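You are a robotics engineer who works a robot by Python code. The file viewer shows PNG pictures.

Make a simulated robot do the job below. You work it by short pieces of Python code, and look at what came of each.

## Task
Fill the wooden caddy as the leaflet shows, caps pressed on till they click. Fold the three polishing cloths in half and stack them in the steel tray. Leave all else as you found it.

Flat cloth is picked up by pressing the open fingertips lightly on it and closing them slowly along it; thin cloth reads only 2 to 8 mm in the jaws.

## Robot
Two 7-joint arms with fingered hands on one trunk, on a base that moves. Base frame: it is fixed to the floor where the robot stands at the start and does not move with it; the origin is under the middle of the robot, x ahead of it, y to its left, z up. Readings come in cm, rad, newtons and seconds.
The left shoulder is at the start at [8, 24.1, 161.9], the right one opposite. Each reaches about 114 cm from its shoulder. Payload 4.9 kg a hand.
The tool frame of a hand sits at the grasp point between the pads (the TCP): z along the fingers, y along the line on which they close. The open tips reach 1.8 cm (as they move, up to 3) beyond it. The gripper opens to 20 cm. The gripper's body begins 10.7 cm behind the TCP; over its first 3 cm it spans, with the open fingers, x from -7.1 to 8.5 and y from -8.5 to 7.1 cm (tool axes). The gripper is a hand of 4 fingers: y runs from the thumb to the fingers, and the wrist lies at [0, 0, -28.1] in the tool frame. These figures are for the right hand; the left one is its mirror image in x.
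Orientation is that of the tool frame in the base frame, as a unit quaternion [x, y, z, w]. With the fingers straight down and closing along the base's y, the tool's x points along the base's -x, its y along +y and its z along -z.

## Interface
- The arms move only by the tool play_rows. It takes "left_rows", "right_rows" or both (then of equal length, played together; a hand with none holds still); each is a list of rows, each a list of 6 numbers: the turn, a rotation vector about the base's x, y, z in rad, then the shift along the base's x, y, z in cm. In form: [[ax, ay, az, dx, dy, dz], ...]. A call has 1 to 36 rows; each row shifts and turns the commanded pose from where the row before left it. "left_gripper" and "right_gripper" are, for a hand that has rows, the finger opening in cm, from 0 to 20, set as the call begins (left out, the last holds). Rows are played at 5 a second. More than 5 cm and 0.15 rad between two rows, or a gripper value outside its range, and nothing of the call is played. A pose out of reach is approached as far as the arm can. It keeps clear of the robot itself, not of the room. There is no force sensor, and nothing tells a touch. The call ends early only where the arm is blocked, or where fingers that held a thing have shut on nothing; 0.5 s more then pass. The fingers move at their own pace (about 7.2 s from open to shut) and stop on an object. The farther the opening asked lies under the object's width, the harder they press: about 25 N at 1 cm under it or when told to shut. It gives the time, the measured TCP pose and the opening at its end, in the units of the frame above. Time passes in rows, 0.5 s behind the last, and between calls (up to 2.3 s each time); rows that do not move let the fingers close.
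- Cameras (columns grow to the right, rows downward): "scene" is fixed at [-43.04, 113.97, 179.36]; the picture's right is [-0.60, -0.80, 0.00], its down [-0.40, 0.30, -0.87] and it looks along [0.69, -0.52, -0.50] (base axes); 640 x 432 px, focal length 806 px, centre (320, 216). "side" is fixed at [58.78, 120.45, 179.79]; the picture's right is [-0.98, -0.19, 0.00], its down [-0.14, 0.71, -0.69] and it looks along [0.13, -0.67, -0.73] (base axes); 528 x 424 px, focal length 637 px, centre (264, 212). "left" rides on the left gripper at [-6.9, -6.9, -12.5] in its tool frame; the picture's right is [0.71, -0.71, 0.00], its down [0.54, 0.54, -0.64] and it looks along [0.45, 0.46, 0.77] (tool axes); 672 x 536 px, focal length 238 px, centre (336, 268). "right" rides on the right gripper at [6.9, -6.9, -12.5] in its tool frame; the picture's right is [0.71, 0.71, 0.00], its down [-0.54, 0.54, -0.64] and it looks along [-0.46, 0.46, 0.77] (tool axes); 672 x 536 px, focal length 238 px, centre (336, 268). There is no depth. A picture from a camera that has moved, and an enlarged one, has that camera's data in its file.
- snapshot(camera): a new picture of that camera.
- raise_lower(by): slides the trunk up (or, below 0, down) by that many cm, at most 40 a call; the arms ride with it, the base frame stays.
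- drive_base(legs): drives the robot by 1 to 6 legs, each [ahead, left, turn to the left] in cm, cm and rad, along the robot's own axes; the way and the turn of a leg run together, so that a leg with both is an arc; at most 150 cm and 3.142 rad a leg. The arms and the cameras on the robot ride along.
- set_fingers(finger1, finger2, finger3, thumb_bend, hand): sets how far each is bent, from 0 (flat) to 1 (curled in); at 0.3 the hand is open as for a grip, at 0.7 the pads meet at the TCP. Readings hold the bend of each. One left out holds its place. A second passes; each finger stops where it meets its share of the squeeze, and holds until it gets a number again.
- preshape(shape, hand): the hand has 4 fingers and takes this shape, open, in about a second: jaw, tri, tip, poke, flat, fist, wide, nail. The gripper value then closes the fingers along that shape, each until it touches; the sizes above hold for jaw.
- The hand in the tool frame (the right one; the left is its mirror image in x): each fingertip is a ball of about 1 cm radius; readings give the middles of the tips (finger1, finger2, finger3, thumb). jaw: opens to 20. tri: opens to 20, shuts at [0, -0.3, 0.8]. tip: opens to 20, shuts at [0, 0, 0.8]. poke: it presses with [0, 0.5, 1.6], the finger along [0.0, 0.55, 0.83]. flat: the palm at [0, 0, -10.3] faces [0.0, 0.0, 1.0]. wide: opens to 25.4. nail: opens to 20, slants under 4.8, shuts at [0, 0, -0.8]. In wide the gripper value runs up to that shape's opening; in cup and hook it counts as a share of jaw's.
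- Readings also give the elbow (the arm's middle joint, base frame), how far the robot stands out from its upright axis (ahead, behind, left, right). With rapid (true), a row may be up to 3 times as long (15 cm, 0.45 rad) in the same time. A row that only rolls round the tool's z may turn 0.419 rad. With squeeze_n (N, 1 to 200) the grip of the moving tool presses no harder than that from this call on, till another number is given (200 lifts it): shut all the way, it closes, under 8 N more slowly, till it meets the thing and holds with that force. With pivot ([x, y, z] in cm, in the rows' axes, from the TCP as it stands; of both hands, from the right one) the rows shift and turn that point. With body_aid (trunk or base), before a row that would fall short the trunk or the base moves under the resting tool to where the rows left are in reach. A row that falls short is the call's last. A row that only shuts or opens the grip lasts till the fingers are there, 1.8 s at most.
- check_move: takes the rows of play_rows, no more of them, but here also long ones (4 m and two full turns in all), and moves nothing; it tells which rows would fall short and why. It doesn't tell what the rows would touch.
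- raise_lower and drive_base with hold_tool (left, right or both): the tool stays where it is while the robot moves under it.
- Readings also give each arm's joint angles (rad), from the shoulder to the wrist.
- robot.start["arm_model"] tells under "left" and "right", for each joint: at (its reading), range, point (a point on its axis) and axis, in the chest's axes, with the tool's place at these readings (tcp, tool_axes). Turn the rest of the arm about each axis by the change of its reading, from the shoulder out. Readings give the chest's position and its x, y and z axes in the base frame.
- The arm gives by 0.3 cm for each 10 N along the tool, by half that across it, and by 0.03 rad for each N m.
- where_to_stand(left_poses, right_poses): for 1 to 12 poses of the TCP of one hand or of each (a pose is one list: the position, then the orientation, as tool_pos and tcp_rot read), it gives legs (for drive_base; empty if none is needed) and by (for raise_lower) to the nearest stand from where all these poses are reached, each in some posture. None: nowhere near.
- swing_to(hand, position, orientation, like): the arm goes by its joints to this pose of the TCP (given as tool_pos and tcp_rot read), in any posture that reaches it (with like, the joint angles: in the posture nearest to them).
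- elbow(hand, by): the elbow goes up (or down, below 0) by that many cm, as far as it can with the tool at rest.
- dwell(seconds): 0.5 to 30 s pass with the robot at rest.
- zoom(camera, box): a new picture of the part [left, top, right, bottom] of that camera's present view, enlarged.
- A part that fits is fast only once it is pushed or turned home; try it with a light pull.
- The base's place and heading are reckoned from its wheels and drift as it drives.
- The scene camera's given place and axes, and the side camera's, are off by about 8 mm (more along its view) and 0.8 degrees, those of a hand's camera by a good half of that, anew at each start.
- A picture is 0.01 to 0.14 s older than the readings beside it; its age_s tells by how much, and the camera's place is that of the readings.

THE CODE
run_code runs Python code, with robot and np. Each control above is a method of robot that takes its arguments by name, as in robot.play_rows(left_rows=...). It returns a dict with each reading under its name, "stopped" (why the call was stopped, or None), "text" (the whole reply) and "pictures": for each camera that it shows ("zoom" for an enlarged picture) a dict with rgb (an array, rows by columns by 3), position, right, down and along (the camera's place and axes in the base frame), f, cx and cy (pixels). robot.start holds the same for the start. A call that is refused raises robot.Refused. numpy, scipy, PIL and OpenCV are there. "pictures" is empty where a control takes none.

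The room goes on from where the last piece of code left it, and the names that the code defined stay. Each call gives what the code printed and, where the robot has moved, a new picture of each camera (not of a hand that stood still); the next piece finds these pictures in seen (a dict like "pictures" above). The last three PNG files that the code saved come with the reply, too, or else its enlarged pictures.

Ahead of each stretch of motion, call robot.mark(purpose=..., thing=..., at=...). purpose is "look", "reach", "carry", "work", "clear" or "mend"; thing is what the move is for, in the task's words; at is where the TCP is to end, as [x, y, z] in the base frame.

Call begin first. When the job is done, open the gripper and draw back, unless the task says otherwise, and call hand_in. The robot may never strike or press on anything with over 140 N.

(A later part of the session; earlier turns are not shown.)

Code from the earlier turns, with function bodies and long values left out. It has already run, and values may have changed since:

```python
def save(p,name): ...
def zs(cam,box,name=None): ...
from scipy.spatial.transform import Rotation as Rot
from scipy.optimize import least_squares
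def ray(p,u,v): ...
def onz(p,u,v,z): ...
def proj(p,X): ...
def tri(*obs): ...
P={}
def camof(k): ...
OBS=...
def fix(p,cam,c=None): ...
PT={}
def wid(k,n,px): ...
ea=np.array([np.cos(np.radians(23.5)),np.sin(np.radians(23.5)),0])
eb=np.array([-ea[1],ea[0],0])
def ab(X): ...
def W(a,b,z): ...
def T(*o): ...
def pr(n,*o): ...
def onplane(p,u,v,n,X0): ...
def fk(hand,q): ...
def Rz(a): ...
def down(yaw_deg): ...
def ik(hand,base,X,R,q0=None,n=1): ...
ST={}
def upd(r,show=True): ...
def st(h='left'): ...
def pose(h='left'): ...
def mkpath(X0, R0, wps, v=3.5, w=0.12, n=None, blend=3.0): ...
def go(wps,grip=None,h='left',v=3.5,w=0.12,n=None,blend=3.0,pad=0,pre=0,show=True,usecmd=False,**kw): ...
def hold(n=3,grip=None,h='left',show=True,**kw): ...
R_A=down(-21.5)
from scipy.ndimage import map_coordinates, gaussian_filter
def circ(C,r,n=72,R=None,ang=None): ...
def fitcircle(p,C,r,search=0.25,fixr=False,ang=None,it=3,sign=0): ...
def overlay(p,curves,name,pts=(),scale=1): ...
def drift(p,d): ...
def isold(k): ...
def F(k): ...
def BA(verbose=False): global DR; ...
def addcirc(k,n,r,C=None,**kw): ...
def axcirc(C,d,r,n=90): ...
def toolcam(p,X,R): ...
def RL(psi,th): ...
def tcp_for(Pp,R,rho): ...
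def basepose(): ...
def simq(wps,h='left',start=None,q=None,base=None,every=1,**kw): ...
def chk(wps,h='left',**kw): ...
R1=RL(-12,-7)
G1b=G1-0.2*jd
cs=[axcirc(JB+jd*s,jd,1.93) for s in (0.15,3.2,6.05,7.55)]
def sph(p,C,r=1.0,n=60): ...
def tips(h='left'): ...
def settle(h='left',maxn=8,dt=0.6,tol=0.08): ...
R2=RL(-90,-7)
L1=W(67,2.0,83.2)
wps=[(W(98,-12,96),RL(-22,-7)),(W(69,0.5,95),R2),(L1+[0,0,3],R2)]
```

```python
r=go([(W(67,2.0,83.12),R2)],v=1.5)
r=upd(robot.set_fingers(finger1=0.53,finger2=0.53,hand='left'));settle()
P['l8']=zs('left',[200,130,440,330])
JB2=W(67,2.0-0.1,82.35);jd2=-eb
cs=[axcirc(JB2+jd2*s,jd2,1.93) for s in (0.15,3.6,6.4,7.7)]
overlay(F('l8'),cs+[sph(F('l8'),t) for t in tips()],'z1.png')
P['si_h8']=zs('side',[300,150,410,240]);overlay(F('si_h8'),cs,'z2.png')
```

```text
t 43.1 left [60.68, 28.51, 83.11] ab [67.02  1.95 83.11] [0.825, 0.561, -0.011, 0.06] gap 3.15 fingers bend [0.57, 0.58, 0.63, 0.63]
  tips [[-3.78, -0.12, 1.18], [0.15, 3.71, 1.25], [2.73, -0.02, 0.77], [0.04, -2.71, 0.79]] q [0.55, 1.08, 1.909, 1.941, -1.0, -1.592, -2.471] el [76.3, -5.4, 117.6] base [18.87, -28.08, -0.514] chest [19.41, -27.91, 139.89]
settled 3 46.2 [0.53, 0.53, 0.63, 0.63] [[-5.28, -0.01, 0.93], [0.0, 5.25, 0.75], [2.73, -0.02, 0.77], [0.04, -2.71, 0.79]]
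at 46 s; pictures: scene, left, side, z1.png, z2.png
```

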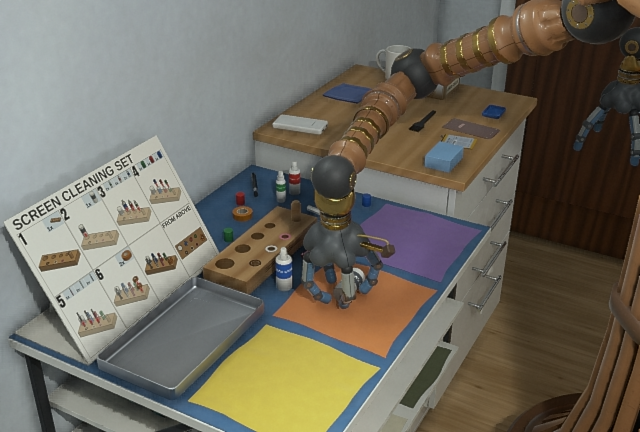

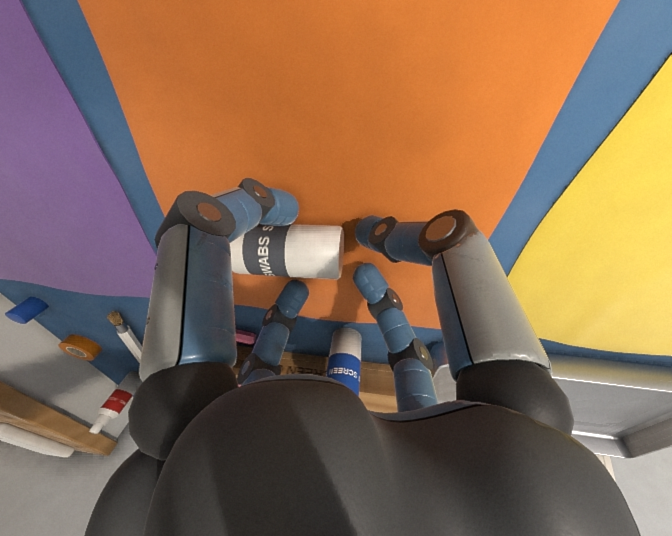

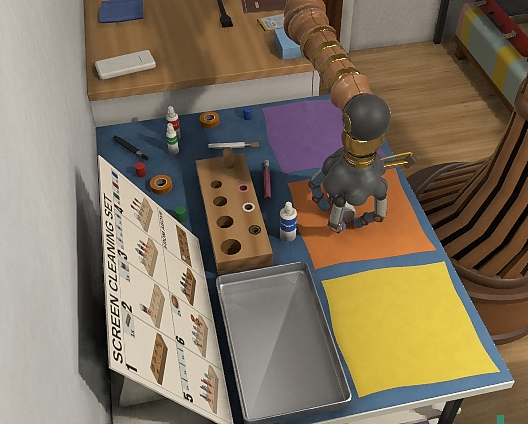

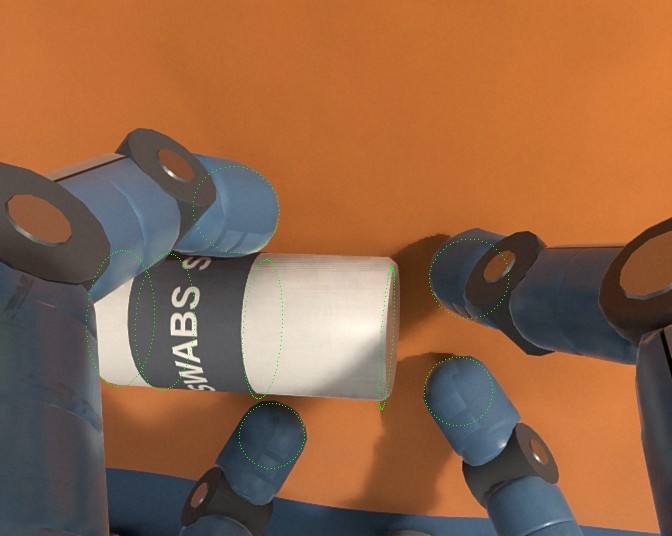

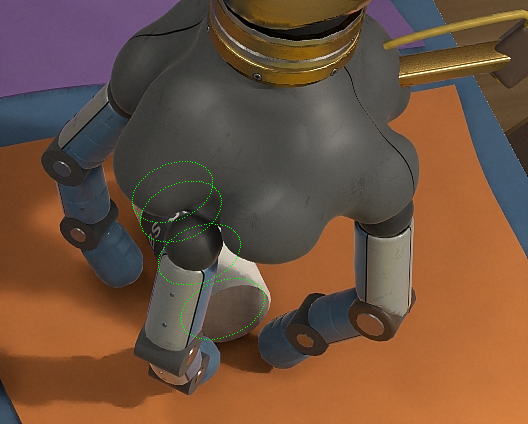

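```python
JB2=W(66.87,2.0,82.35);jd2=Rz(np.radians(-88.5))@ea
uP=np.array([-1.94,1.94,1.15])
R3=RL(-88.5,60);G2=JB2+6.3*jd2+[0,0,0.15]-R3@uP
Rm=RL(-89,28);Gm=tcp_for(JB2+4.2*jd2+[0,0,0.2],Rm,3.7)
robot.mark(purpose='mend',thing='swab jar (grip its lid end)',at=list(G2))
wps=[(Gm,Rm),(G2,R3)]
simq(wps);chk(wps)
r=go(wps,w=0.11,blend=1.0)
P['l9']=zs('left',[200,130,440,330])
cs=[axcirc(JB2+jd2*s,jd2,1.93) for s in (0.15,3.6,6.4,7.7)]
overlay(F('l9'),cs+[sph(F('l9'),t) for t in tips()],'z1.png')
P['sc_h9']=zs('scene',[300,210,430,320]);overlay(F('sc_h9'),cs,'z2.png')
print([ab(t) for t in tips()])
```

```text
12 rows; min [-0.44  0.91  1.91  1.95 -1.71 -1.55 -2.45] max [ 0.52  1.07  2.19  2.12 -0.93 -0.67 -1.1 ] end [-0.44  0.91  2.19  1.95 -1.71 -0.72 -1.1 ] err 0.00 elbow z 111 [ 60.38 -36.72 110.66]
every row is in reach
left fingertips at the last pose, as now bent (base frame): [[60.1, 20.6, 81.7], [66.8, 23.7, 81.8], [64.1, 25.4, 86.7], [60.6, 23.8, 86.7]]
t 49.8 left [63.07, 23.19, 85.4] ab [67.09 -3.88 85.4 ] [0.711, 0.494, 0.088, -0.492] gap 4.45 fingers bend [0.53, 0.53, 0.63, 0.63]
  tips [[-5.28, -0.01, 0.93], [0.0, 5.25, 0.75], [2.73, -0.02, 0.77], [0.04, -2.71, 0.79]] q [-0.4, 0.963, 2.213, 1.958, -1.756, -0.654, -1.093] el [61.9, -36.6, 112.4] base [18.87, -28.08, -0.514] chest [19.39, -28.1, 139.92]
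[array([63.36, -5.01, 81.71]), array([70.82, -5.02, 81.81]), array([68.97, -2.21, 86.7 ]), array([65.17, -2.26, 86.69])]
at 50 s; pictures: scene, left, side, z1.png, z2.png
```

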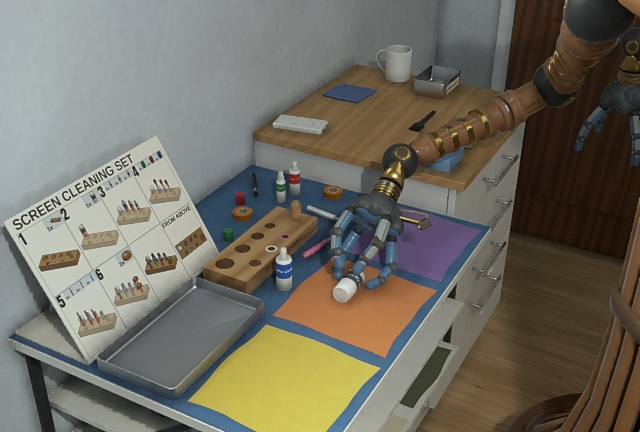

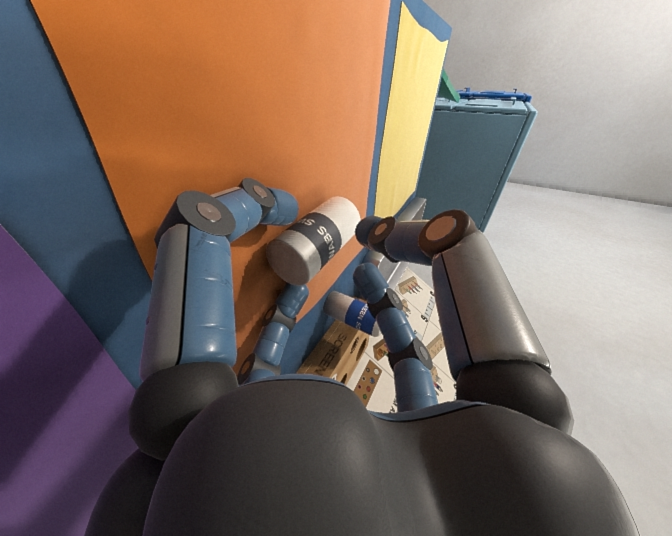

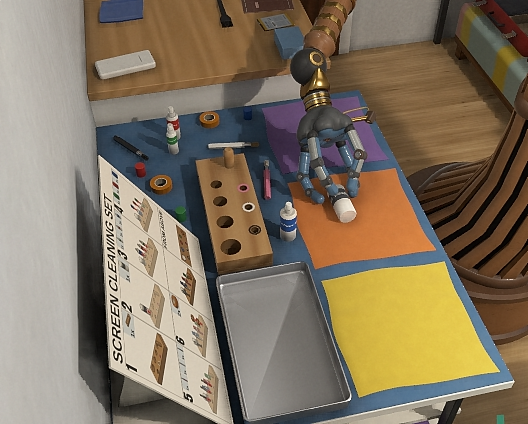

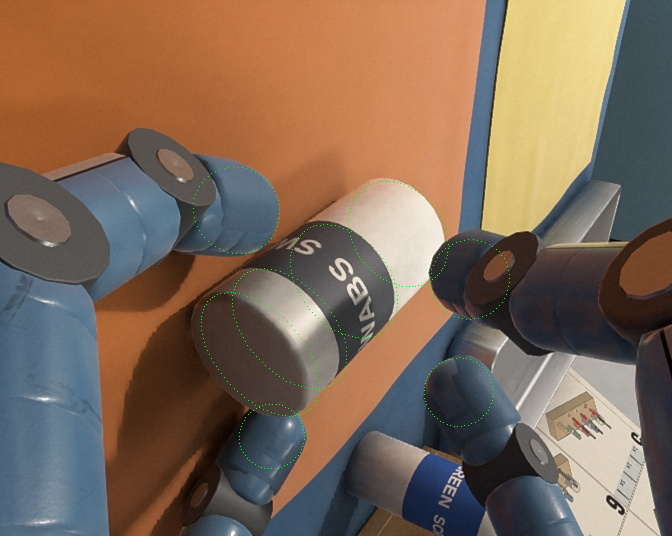

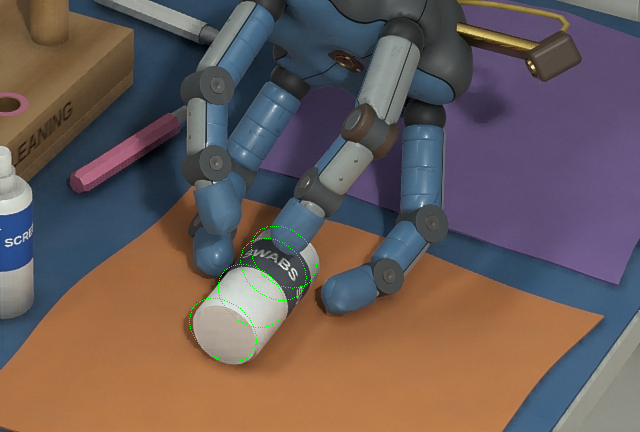

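```python
r=upd(robot.set_fingers(finger1=0.65,finger2=0.65,hand='left'));upd(robot.dwell(seconds=1.0));settle()
P['l10']=zs('left',[200,130,440,330])
overlay(F('l10'),cs+[sph(F('l10'),t) for t in tips()],'z1.png')
print([ab(t) for t in tips()])
```

```text
settled 1 52.7 [0.58, 0.58, 0.63, 0.63] [[-3.64, -0.24, 1.22], [0.1, 3.69, 1.23], [2.73, -0.02, 0.77], [0.04, -2.71, 0.79]]
[array([64.33, -4.08, 82.72]), array([69.76, -4.03, 82.59]), array([68.96, -2.2 , 86.71]), array([65.16, -2.26, 86.7 ])]
at 53 s; pictures: scene, left, side, z1.png
```

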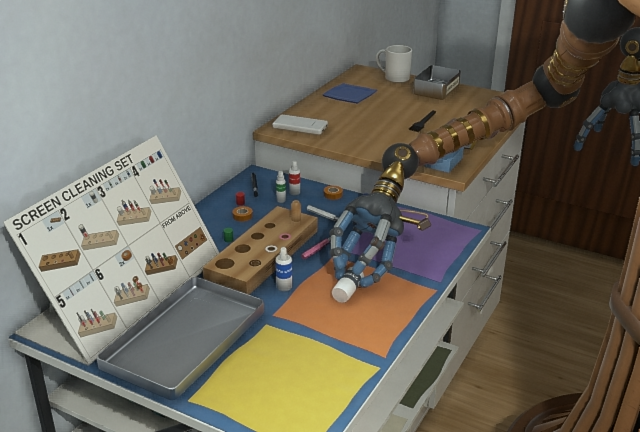

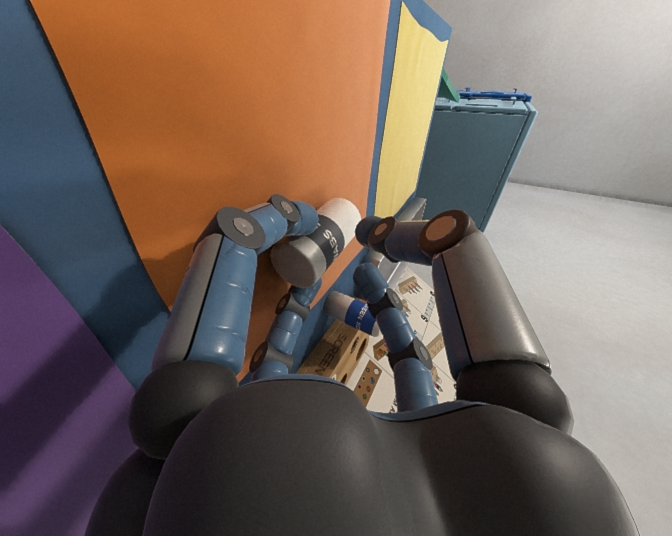

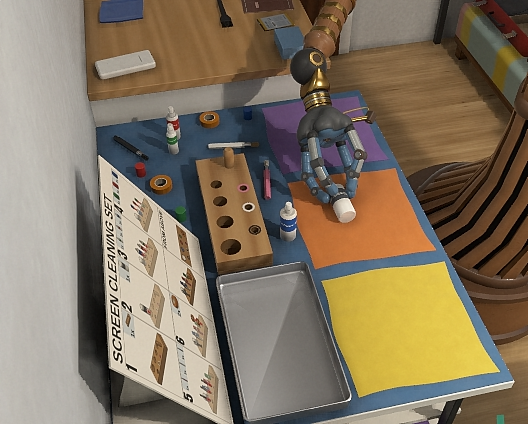

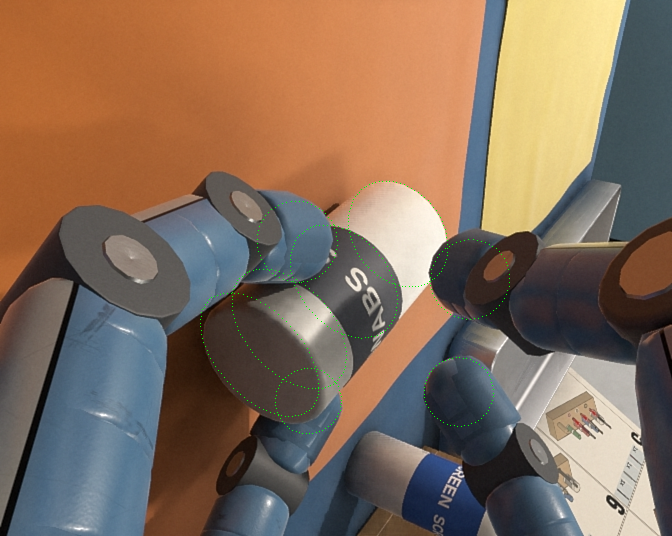

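```python
X,R=pose();uP=np.mean(np.array(ST['left_fingertips'][:2]),0);P0=X+R@uP
def at(Pp,R,u): return (np.array(Pp)-R@u,R)
R4=RL(-45,-30);H=PT['H1']
wps=[at(P0+[0,0,7],R3,uP),at(W(74,-3,98),RL(-70,20),uP),at(H+[0,0,15],R4,uP),at(H+[0,0,8.6],R4,uP)]
simq(wps)
robot.mark(purpose='carry',thing='swab jar',at=list(wps[-1][0]))
r=go(wps,blend=3)
P['l11']=zs('left',[220,130,460,330],'z1.png')
P['sc_h11']=zs('scene',[185,195,285,285],'z2.png')
P['si_h11']=zs('side',[185,180,285,270],'z3.png')
```

```text
21 rows; min [-0.39  0.97  1.85  1.45 -1.75 -1.45 -1.84] max [ 1.03  1.67  2.2   2.15 -1.27 -0.65 -1.12] end [ 1.03  1.58  2.12  1.45 -1.27 -1.41 -1.66] err 0.00 elbow z 113 [ 75.25  13.96 138.1 ]
t 57.8 left [79.68, 43.46, 92.56] ab [90.4   8.08 92.56] [0.529, 0.808, 0.052, 0.253] gap 3.08 fingers bend [0.58, 0.58, 0.63, 0.63]
  tips [[-3.72, -0.1, 1.17], [0.1, 3.69, 1.23], [2.73, -0.02, 0.77], [0.04, -2.71, 0.79]] q [1.028, 1.599, 2.143, 1.461, -1.288, -1.393, -1.67] el [74.9, 14.4, 138.8] base [18.87, -28.08, -0.514] chest [19.44, -27.77, 139.83]
at 58 s; pictures: scene, left, side, z1.png, z2.png, z3.png
```

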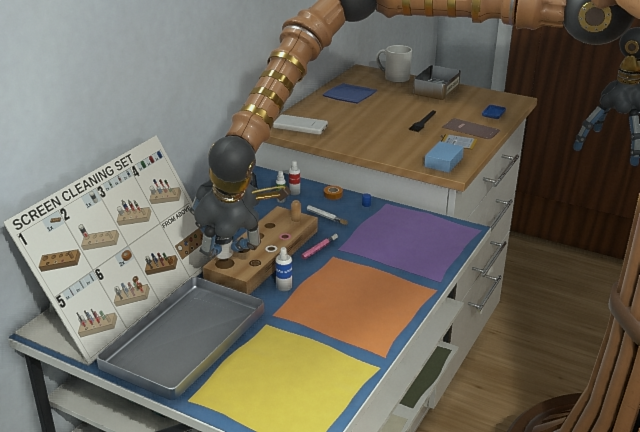

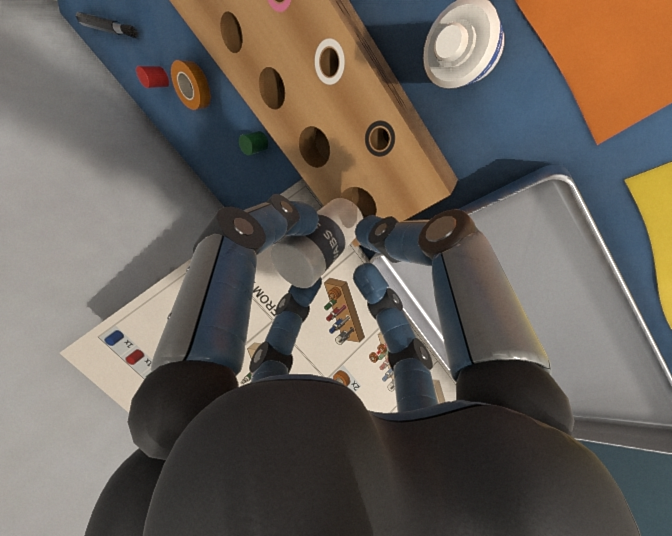

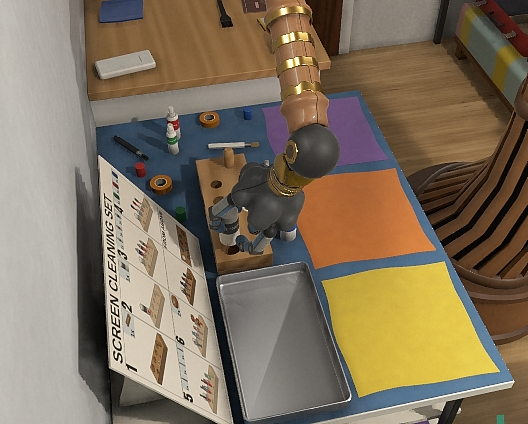

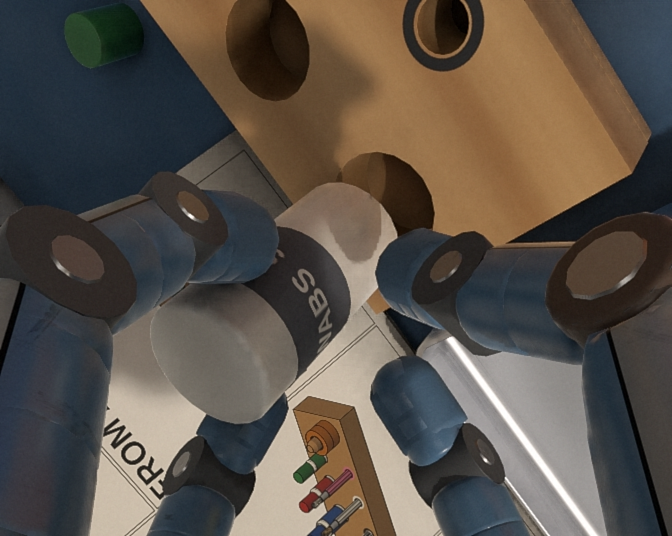

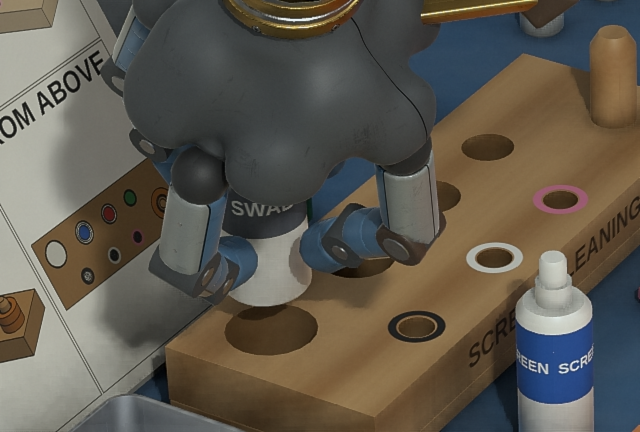

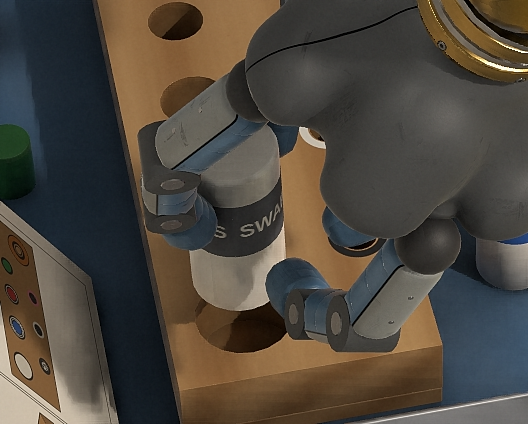

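```python
RAD={'H1':2.03,'H2':1.735,'H3':1.49,'H4':1.245,'Rp':1.275,'Rw':1.275,'Rk':1.27}
P['l11b']=zs('left',[130,0,420,200])
for k in ['sc_cad','si_cad']:
    for n in RAD: addcirc(k,n,RAD[n],search=0.2)
for n in ['H2','H3','H4','Rw','Rk']: addcirc('l11b',n,RAD[n],search=0.3)
addcirc('l11b','tapeA',1.225,search=0.2);addcirc('l11b','gcap',1.07,search=0.2)
OBS['cB'].append(('l11',631,171))
BA(['H1','H2','H3','H4','Rp','Rw','Rk','gcap','tapeA'])
overlay(F('l11b'),[circ(PT[n],RAD[n]) for n in RAD]+[circ(PT['gcap'],1.07),circ(PT['tapeA'],1.225),circ(PT['rcap'],1.07)],'z1.png')
```

```text
sc_cad H1 [82.16 42.4  84.17] d [-0.02  0.03  0.  ] r 2.044 e 0.009 frac 1.00
sc_cad H2 [84.8  36.14 84.17] d [-0.05  0.02  0.  ] r 1.746 e 0.008 frac 1.00
sc_cad H3 [87.15 30.61 84.17] d [-0.04  0.02  0.  ] r 1.499 e 0.006 frac 1.00
sc_cad H4 [89.17 25.82 84.18] d [-0.04  0.03  0.  ] r 1.253 e 0.005 frac 1.00
sc_cad Rp [83.21 25.85 84.18] d [-0.01 -0.    0.  ] r 1.285 e 0.005 frac 1.00
sc_cad Rw [80.95 31.2  84.18] d [ 0.01 -0.01  0.  ] r 1.291 e 0.005 frac 1.00
sc_cad Rk [78.41 37.2  84.18] d [ 0.01 -0.01  0.  ] r 1.265 e 0.006 frac 1.00
si_cad H1 [82.19 42.38 84.17] d [0.01 0.01 0.  ] r 2.047 e 0.008 frac 1.00
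si_cad H2 [84.84 36.12 84.17] d [-0.01 -0.01  0.  ] r 1.750 e 0.008 frac 1.00
si_cad H3 [87.18 30.59 84.17] d [-0.01  0.    0.  ] r 1.499 e 0.006 frac 1.00
si_cad H4 [89.21 25.81 84.18] d [0.   0.02 0.  ] r 1.251 e 0.006 frac 0.99
si_cad Rp [83.21 25.84 84.18] d [-0.01 -0.02  0.  ] r 1.283 e 0.007 frac 1.00
si_cad Rw [80.95 31.18 84.18] d [ 0.01 -0.02  0.  ] r 1.287 e 0.006 frac 1.00
si_cad Rk [78.41 37.17 84.18] d [ 0.01 -0.03  0.  ] r 1.273 e 0.006 frac 1.00
l11b H2 [85.01 36.06 84.17] d [ 0.16 -0.07  0.  ] r 1.751 e 0.006 frac 1.00
l11b H3 [87.34 30.51 84.17] d [ 0.15 -0.07  0.  ] r 1.500 e 0.007 frac 0.99
l11b H4 [89.35 25.72 84.18] d [ 0.14 -0.07  0.  ] r 1.251 e 0.008 frac 1.00
l11b Rw [81.11 31.13 84.18] d [ 0.17 -0.07  0.  ] r 1.291 e 0.003 frac 1.00
l11b Rk [78.58 37.15 84.18] d [ 0.18 -0.06  0.  ] r 1.278 e 0.003 frac 1.00
l11b tapeA [102.4   24.74  81.68] d [ 0.1  -0.06  0.  ] r 1.219 e 0.012 frac 0.91
l11b gcap [95.43 33.23 82.84] d [ 0.18 -0.08  0.  ] r 1.098 e 0.013 frac 0.89
H1 [82.24 42.22 84.2 ] ab [92.25  5.93 84.2 ] [0.06 0.1  0.13]
H2 [84.87 35.98 84.21] ab [92.17 -0.85 84.21] [0.06 0.1  0.13]
H3 [87.2  30.44 84.2 ] ab [92.1  -6.85 84.2 ] [0.06 0.1  0.13]
H4 [89.21 25.65 84.2 ] ab [ 92.04 -12.05  84.2 ] [0.06 0.09 0.13]
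Rp [83.22 25.72 84.21] ab [86.58 -9.6  84.21] [0.06 0.1  0.13]
Rw [80.97 31.07 84.21] ab [86.64 -3.79 84.21] [0.06 0.1  0.13]
Rk [78.45 37.07 84.21] ab [86.72  2.71 84.21] [0.06 0.1  0.13]
gcap [95.27 33.15 82.88] ab [100.58  -7.59  82.88] [0.06 0.1  0.14]
tapeA [102.3   24.65  81.72] ab [103.64 -18.19  81.72] [0.05 0.09 0.14]
planes [80.38 84.21] [0.13 0.13] cost 54.9 drift [-0.07 -0.37] -0.5582571068056614
left [-0.21 -0.25 -1.06] [ 0.26 -0.4   0.18] sd [0.08 0.16 0.08] [0.09 0.11 0.08]
view offsets  0.03376628140491023
res OFR r_cl [-0.14  0.01]
res cA sc_cad [-0.14 -0.08]
res ONR si_cl1 [-0.08 -0.11]
res tapeA si_j [0.02 0.19]
res known si_hand [0.   0.13]
res known si_hand [-0.11  0.11]
res known sc_hand [ 0.15 -0.02]
res known sc_hand [-0.14  0.09]
at 58 s; pictures: z1.png
```

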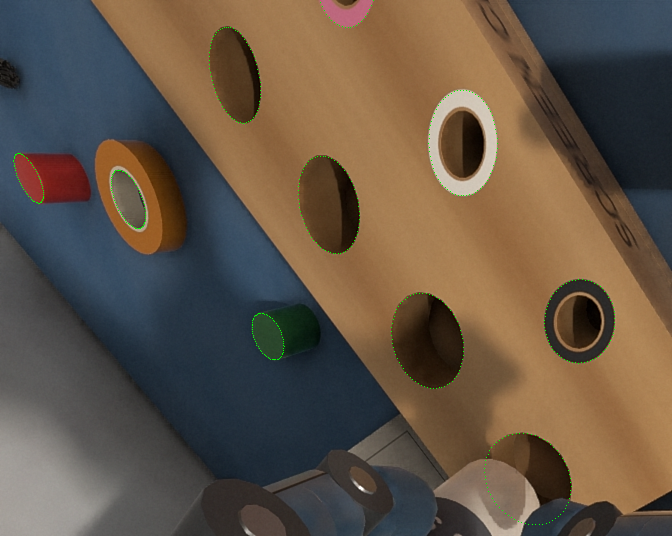

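```python
def handcaps(h='left'):
    X,R=pose(h);out=[]
    sg=1 if h=='left' else -1
    for t,dv in zip(ST[h+'_fingertips'],[(-sg,0),(0,1),(sg,0),(0,-1)]):
        dv=np.array([dv[0],dv[1],0.]);r=np.array(t)@dv;xs=[1,2.7,4.2,7,11,15]
        D=dv*np.interp(r,xs,[3.2,4.7,5.9,8.05,10.55,13])+[0,0,np.interp(r,xs,[-1.2,-1.4,-1.75,-2.1,-2.2,-3.5])]
        Pp=dv*np.interp(r,xs,[6,6.9,7.7,9,9.25,10.5])+[0,0,np.interp(r,xs,[-4.8,-4.9,-5.1,-5.7,-5.8,-6.8])]
        B=dv*5.6+[0,0,-11.7]
        ch=[np.array(t),D,Pp,B]
        for i,(a,b) in enumerate(zip(ch[:-1],ch[1:])):
            for f in np.linspace(0,1,5 if i<2 else 8): out.append((X+R@(a+(b-a)*f),(1.12+0.3*f) if i==0 else 1.5))
        out.append((X+R@(dv*4.5+[0,0,-13.7]),3.0))
    out.append((X+R@np.array([0,0,-15.5]),5.3))
    return np.array([o[0] for o in out]),np.array([o[1] for o in out])
def visible(p,pts,caps):
    C,Rr=caps;o=p['position'];d=pts-o;L=np.linalg.norm(d,axis=1);d=d/L[:,None]
    t=np.clip((C-o)@d.T,0,L[None,:]+0.3)
    dist=np.linalg.norm((C-o)[:,None,:]-t[...,None]*d[None],axis=2)
    return ~(dist<Rr[:,None]).any(0)
def featpts(p,B,d,feats):
    out=[];o=p['position']
    u=np.cross(d,B-o);u/=np.linalg.norm(u);w=np.cross(d,u)
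    if w@(o-B)<0:w=-w
    dist=(o-B)@w
    for f in feats:
        if f[0]=='sil':
            _,s0,s1,r=f;al=np.arcsin(min(r/dist,.99))
            for sg in(1,-1):
                n=sg*u*np.cos(al)+w*np.sin(al)
                for s in np.arange(s0,s1,0.15): out.append((B+d*s+r*n,d))
        else:
            _,s,r,mode=f
            rng={'front':(-75,75),'back':(105,255),'all':(0,355)}[mode]
            for a in np.radians(np.arange(*rng,max(6,9/r))):
                out.append((B+d*s+r*(w*np.cos(a)+u*np.sin(a)),-w*np.sin(a)+u*np.cos(a)))
    return np.array([x[0] for x in out]),np.array([x[1] for x in out])
def fitrev(views,B,d,searches=(0.3,0.2,0.12,0.08),caps=None,fixd=False,fixz=False,names=None,prior=None):
    # views: list of (picture, feats)
    B=np.array(B,float);d=np.array(d,float)/np.linalg.norm(d)
    ims=[np.stack([gaussian_filter(np.asarray(p['rgb'],float)[...,c],1.2) for c in range(3)],-1) for p,_ in views]
    e1=np.cross(d,[0.3,0.5,0.1]);e1/=np.linalg.norm(e1);e2=np.cross(d,e1);d0=d.copy();B0=B.copy()
    x=np.zeros(5)
    def un(x): 
        dd=d0+(0 if fixd else 1)*(x[3]*e1+x[4]*e2);return B0+x[:3]*[1,1,0 if fixz else 1],dd/np.linalg.norm(dd)
    for sr in searches:
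        B,d=un(x);M=[]
        for (p,fe),img in zip(views,ims):
            pts,tg=featpts(p,B,d,fe);uv=proj(p,pts);t2=proj(p,pts+0.01*tg)-uv;t2/=np.linalg.norm(t2,axis=1)[:,None];nn=np.stack([-t2[:,1],t2[:,0]],1)
            sc=p['f']/((pts-p['position'])@p['along']);H_,W_=img.shape[:2]
            ok=(uv[:,0]>8)&(uv[:,1]>8)&(uv[:,0]<W_-8)&(uv[:,1]<H_-8)
            if caps is not None: ok&=visible(p,pts,caps)
            ds=np.linspace(-sr,sr,41);q=uv[:,None,:]+nn[:,None,:]*(ds[None,:,None]*sc[:,None,None])
            val=np.stack([map_coordinates(img[...,c],[q[...,1]-.5,q[...,0]-.5],order=1,mode='nearest') for c in range(3)],-1)
            g=np.linalg.norm(np.gradient(val,axis=1),axis=2)/((ds[1]-ds[0])*sc[:,None]);j=g.argmax(1);gm=g.max(1)
            ok&=(j>0)&(j<40)&(gm>1.5)
            M.append((ok,q[np.arange(len(j)),j],nn,sc))
        def res(x,det=False):
            B,d=un(x);r=[]
            for (p,fe),(ok,q,nn,sc) in zip(views,M):
                pts,_=featpts(p,B,d,fe);r.append((((proj(p,pts)-q)*nn).sum(1)/sc)[ok])
            if det: return r
            return np.concatenate(r+[x*[.02,.02,.02,.05,.05]]+([] if prior is None else [prior(B,d)]))
        x=least_squares(res,x,loss='cauchy',f_scale=0.025).x
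    B,d=un(x)
    print('B',B,'ab',ab(B),'axis(ab) deg',np.degrees(ab(d)[:2]),[(len(r),round(float(np.median(np.abs(r))),3)) for r in res(x,True) if len(r)])
    if names:
        for (p,fe),nm,m in zip(views,names,M):
            if nm: overlay(p,[featpts(p,B,d,fe)[0][m[0]]],nm)
    return B,d
X,R=pose();Pp=X+R@np.mean(np.array(ST['left_fingertips'][:2]),0);print('pinch',ab(Pp),'hole',ab(PT['H1']))
jf=[('sil',0.4,7.4,1.92),('circ',0.17,1.9,'front')]
B,d=fitrev([(F('l11'),jf),(F('sc_h11'),jf),(F('si_h11'),jf)],Pp-[0,0,6.1],[0,0,1],caps=handcaps(),names=['z1.png','z2.png','z3.png'])
```

```text
pinch [92.38  6.09 92.79] hole [92.25  5.93 84.2 ]
B [82.36 42.2  86.52] ab [92.35  5.86 86.52] axis(ab) deg [-0.54  1.93] [(73, 0.013), (34, 0.02), (67, 0.016)]
at 58 s; pictures: z1.png, z2.png, z3.png
```

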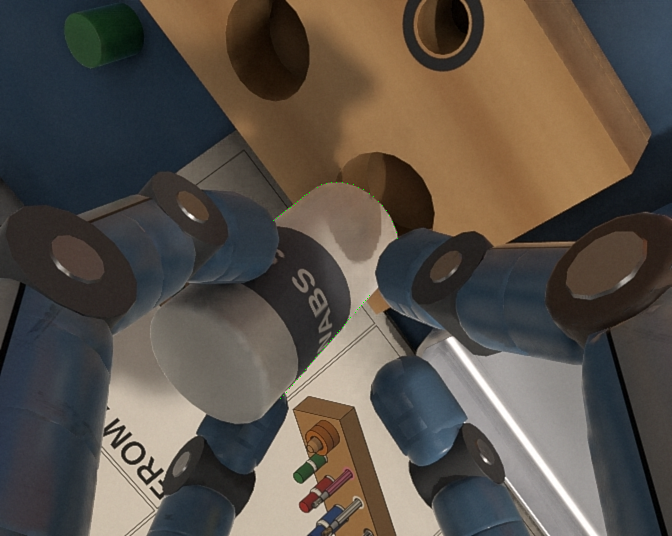

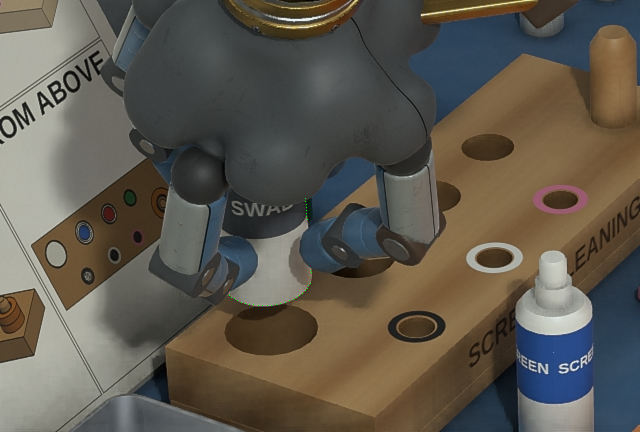

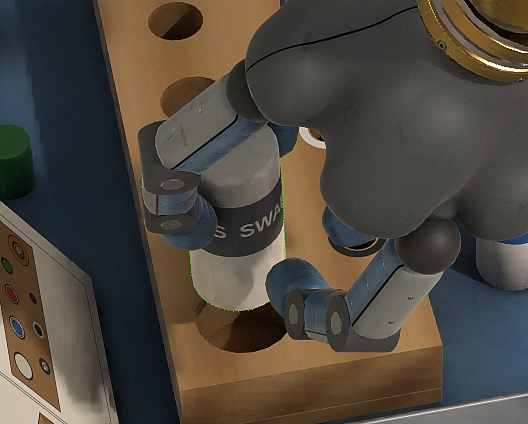

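```python
def rotto(a,b):
    a=np.array(a)/np.linalg.norm(a);b=np.array(b)/np.linalg.norm(b);v=np.cross(a,b);s=np.linalg.norm(v)
    return np.eye(3) if s<1e-9 else Rot.from_rotvec(v/s*np.arctan2(s,a@b)).as_matrix()
HELD={}
def sethold(B,d,h='left'):
    X,R=pose(h);HELD['B']=R.T@(B-X);HELD['d']=R.T@d
def held(h='left'):
    X,R=pose(h);return X+R@HELD['B'],R@HELD['d']
def place(Bt,h='left',R=None):
    R=pose(h)[1] if R is None else R
    R2=rotto(R@HELD['d'],[0,0,1])@R;return (np.array(Bt)-R2@HELD['B'],R2)
def hst():
    B,d=held();print('held',ab(B),'tilt',np.degrees(ab(d)[:2]),'tips z',[round(t[2],2) for t in tips()])
sethold(B,d);hst()
H=PT['H1'].copy()
r=go([place(H+[0,0,0.3])],v=1.2);hst()
P['l12']=zs('left',[260,150,420,290]);P['sc_h12']=zs('scene',[200,225,270,285]);P['si_h12']=zs('side',[200,210,270,270])
B,d=fitrev([(F('l12'),jf),(F('sc_h12'),jf),(F('si_h12'),jf)],*held(),caps=handcaps(),searches=(0.15,0.1,0.08),names=['z1.png','z2.png','z3.png'])
```

```text
held [92.35  5.86 86.52] tilt [-0.54  1.93] tips z [np.float64(92.83), np.float64(92.76), np.float64(90.92), np.float64(90.91)]
t 58.9 left [79.66, 43.31, 90.67] ab [90.32  7.95 90.67] [0.532, 0.811, 0.055, 0.238] gap 3.08 fingers bend [0.58, 0.58, 0.63, 0.63]
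  tips [[-3.72, -0.1, 1.17], [0.1, 3.69, 1.23], [2.73, -0.02, 0.77], [0.04, -2.71, 0.79]] q [1.011, 1.569, 2.142, 1.456, -1.265, -1.361, -1.672] el [75.3, 13.7, 137.5] base [18.87, -28.08, -0.514] chest [19.44, -27.78, 139.83]
held [92.2   5.91 84.54] tilt [0.17 0.25] tips z [np.float64(90.82), np.float64(90.82), np.float64(89.09), np.float64(89.03)]
B [82.17 42.16 84.64] ab [92.17  5.9  84.64] axis(ab) deg [0.54 0.32] [(74, 0.009), (38, 0.018), (67, 0.016)]
at 59 s; pictures: scene, left, side, z1.png, z2.png, z3.png
```

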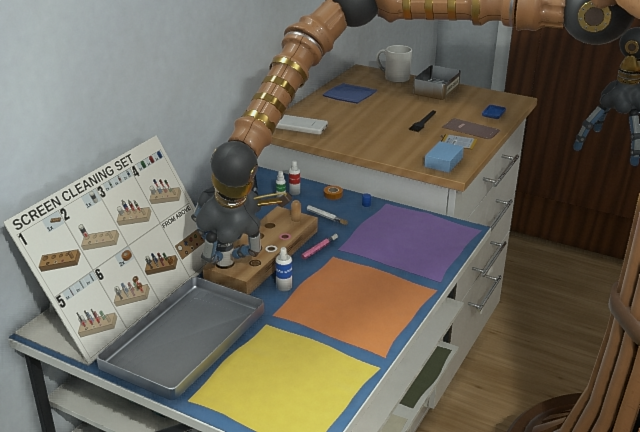

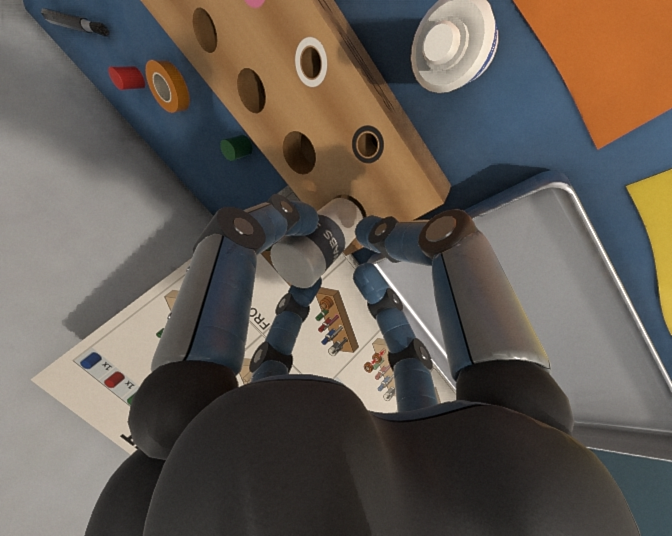

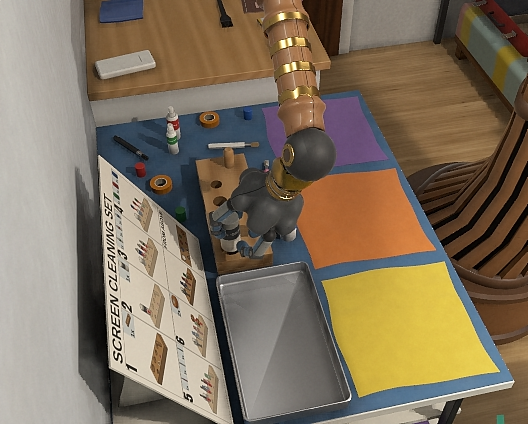

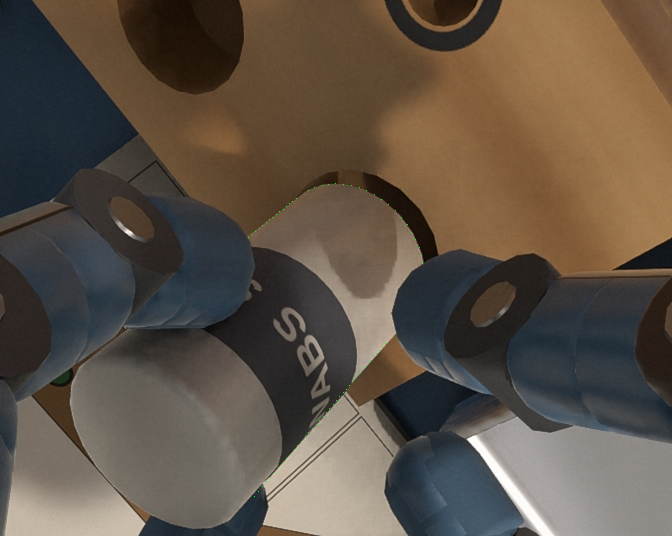

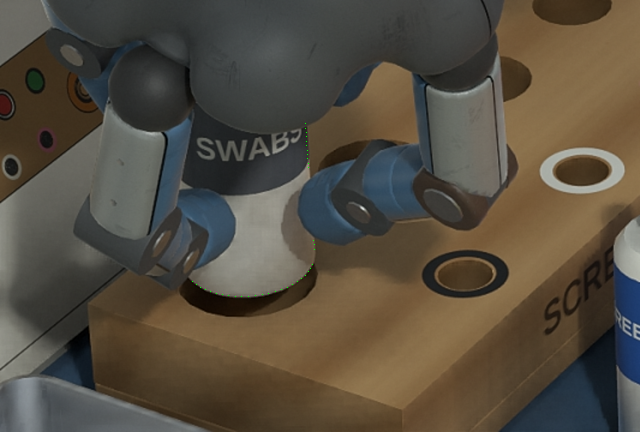

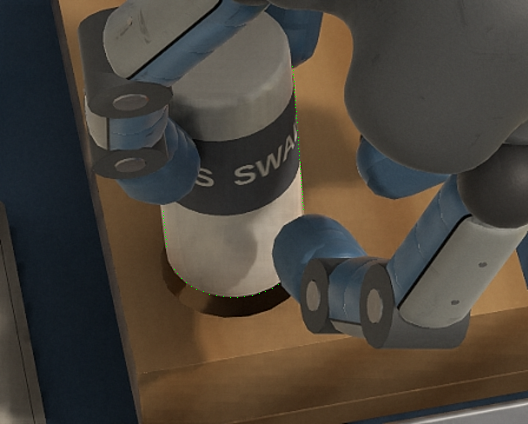

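```python
sethold(B,d)
t1=place(H+[0,0,-0.3]);t2=place([H[0],H[1],81.25])
robot.mark(purpose='carry',thing='swab jar',at=list(t2[0]))
r=go([t1,t2],v=0.8,blend=0.3);hst()
P['l13']=zs('left',[260,150,420,290],'z1.png');P['sc_h13']=zs('scene',[190,215,280,295],'z2.png')
```

```text
t 60.5 left [79.66, 43.24, 87.38] ab [90.29  7.89 87.38] [0.534, 0.809, 0.061, 0.238] gap 3.08 fingers bend [0.58, 0.58, 0.63, 0.63]
  tips [[-3.72, -0.1, 1.17], [0.1, 3.69, 1.23], [2.73, -0.02, 0.77], [0.04, -2.71, 0.79]] q [1.026, 1.524, 2.169, 1.419, -1.227, -1.326, -1.693] el [74.8, 14.1, 135.3] base [18.87, -28.08, -0.514] chest [19.42, -27.79, 139.78]
held [92.2   5.87 81.36] tilt [-0.09 -0.09] tips z [np.float64(87.51), np.float64(87.57), np.float64(85.82), np.float64(85.72)]
at 61 s; pictures: scene, left, side, z1.png, z2.png
```

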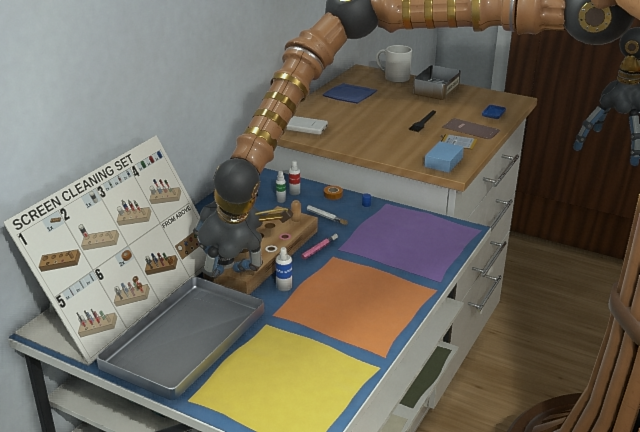

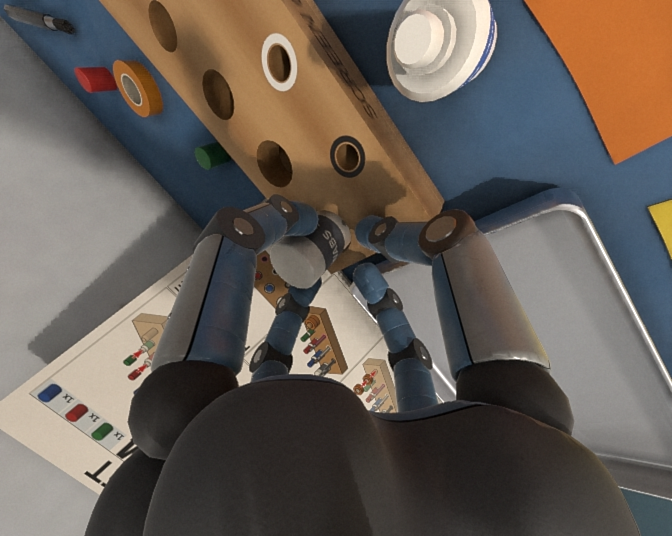

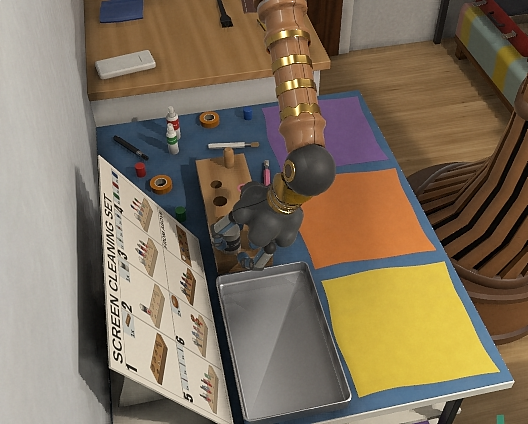

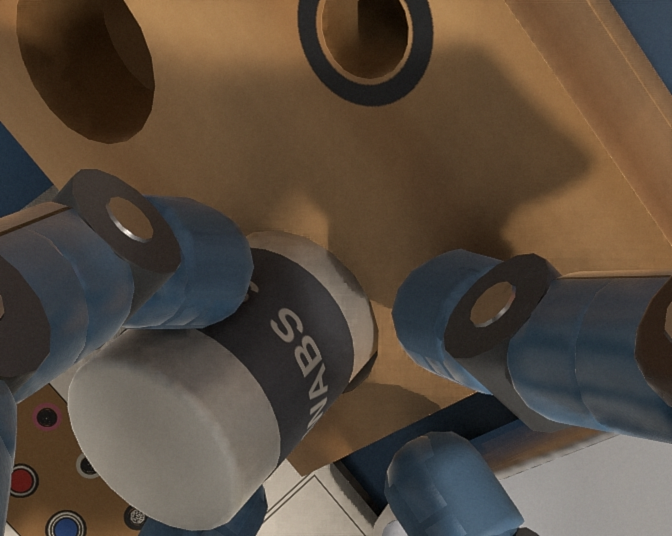

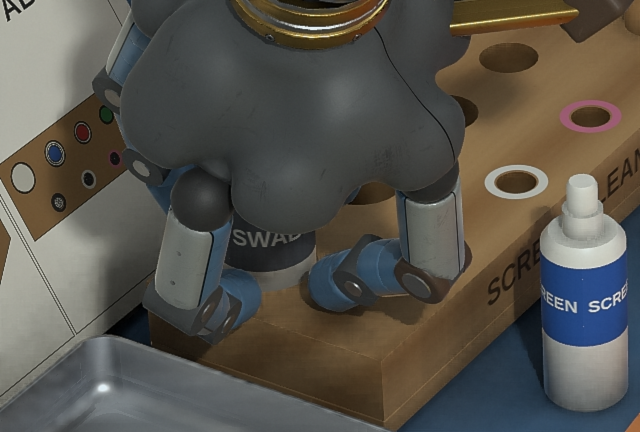

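```python
X,R=pose()
robot.mark(purpose='clear',thing='swab jar',at=list(X+[0,0,8]))
r=upd(robot.set_fingers(finger1=0.53,finger2=0.53,hand='left'));upd(robot.dwell(seconds=0.6));print(ST['left_fingertips'])
Bt=PT['btop'].copy();print(ab(Bt))
wps=[(X+[0,0,9],R),([Bt[0],Bt[1],96.5],R_A),([Bt[0],Bt[1],92.5],R_A)]
simq(wps)
robot.mark(purpose='reach',thing='blue bottle',at=[Bt[0],Bt[1],86.7])
r=go(wps,grip=7.5,blend=2.5)
P['l14']=zs('left',[230,150,450,330]);P['sc_h14']=zs('scene',[200,205,320,305],'z2.png')
overlay(F('l14'),[circ([Bt[0],Bt[1],z],r_) for z,r_ in[(80.4,1.65),(87.0,1.65),(Bt[2],0.58)]]+[circ(PT[n],RAD[n]) for n in RAD],'z1.png')
```

```text
[[-5.02, 0.07, 0.85], [0.03, 5.07, 0.84], [2.73, -0.02, 0.77], [0.04, -2.71, 0.79]]
[79.76  2.48 89.92]
14 rows; min [ 0.63  1.53  1.99  1.42 -1.53 -1.38 -1.68] max [ 1.03  1.68  2.16  1.83 -1.24 -1.11 -0.75] end [ 0.64  1.59  2.03  1.81 -1.48 -1.11 -0.75] err 0.00 elbow z 136 [ 81.91  -1.71 139.16]
t 65.7 left [72.18, 34.03, 92.47] ab [79.76  2.43 92.47] [0.187, 0.982, -0.001, 0.0] gap 7.37 jaw bend [0.55, 0.55, 0.55, 0.55]
  tips [[-4.75, 0.03, 0.85], [-0.02, 4.71, 0.9], [4.74, -0.02, 0.81], [0.01, -4.71, 0.75]] q [0.642, 1.613, 2.049, 1.817, -1.487, -1.101, -0.761] el [81.6, -1.3, 139.8] base [18.87, -28.07, -0.514] chest [19.48, -27.89, 139.88]
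at 66 s; pictures: scene, left, side, z2.png, z1.png
```

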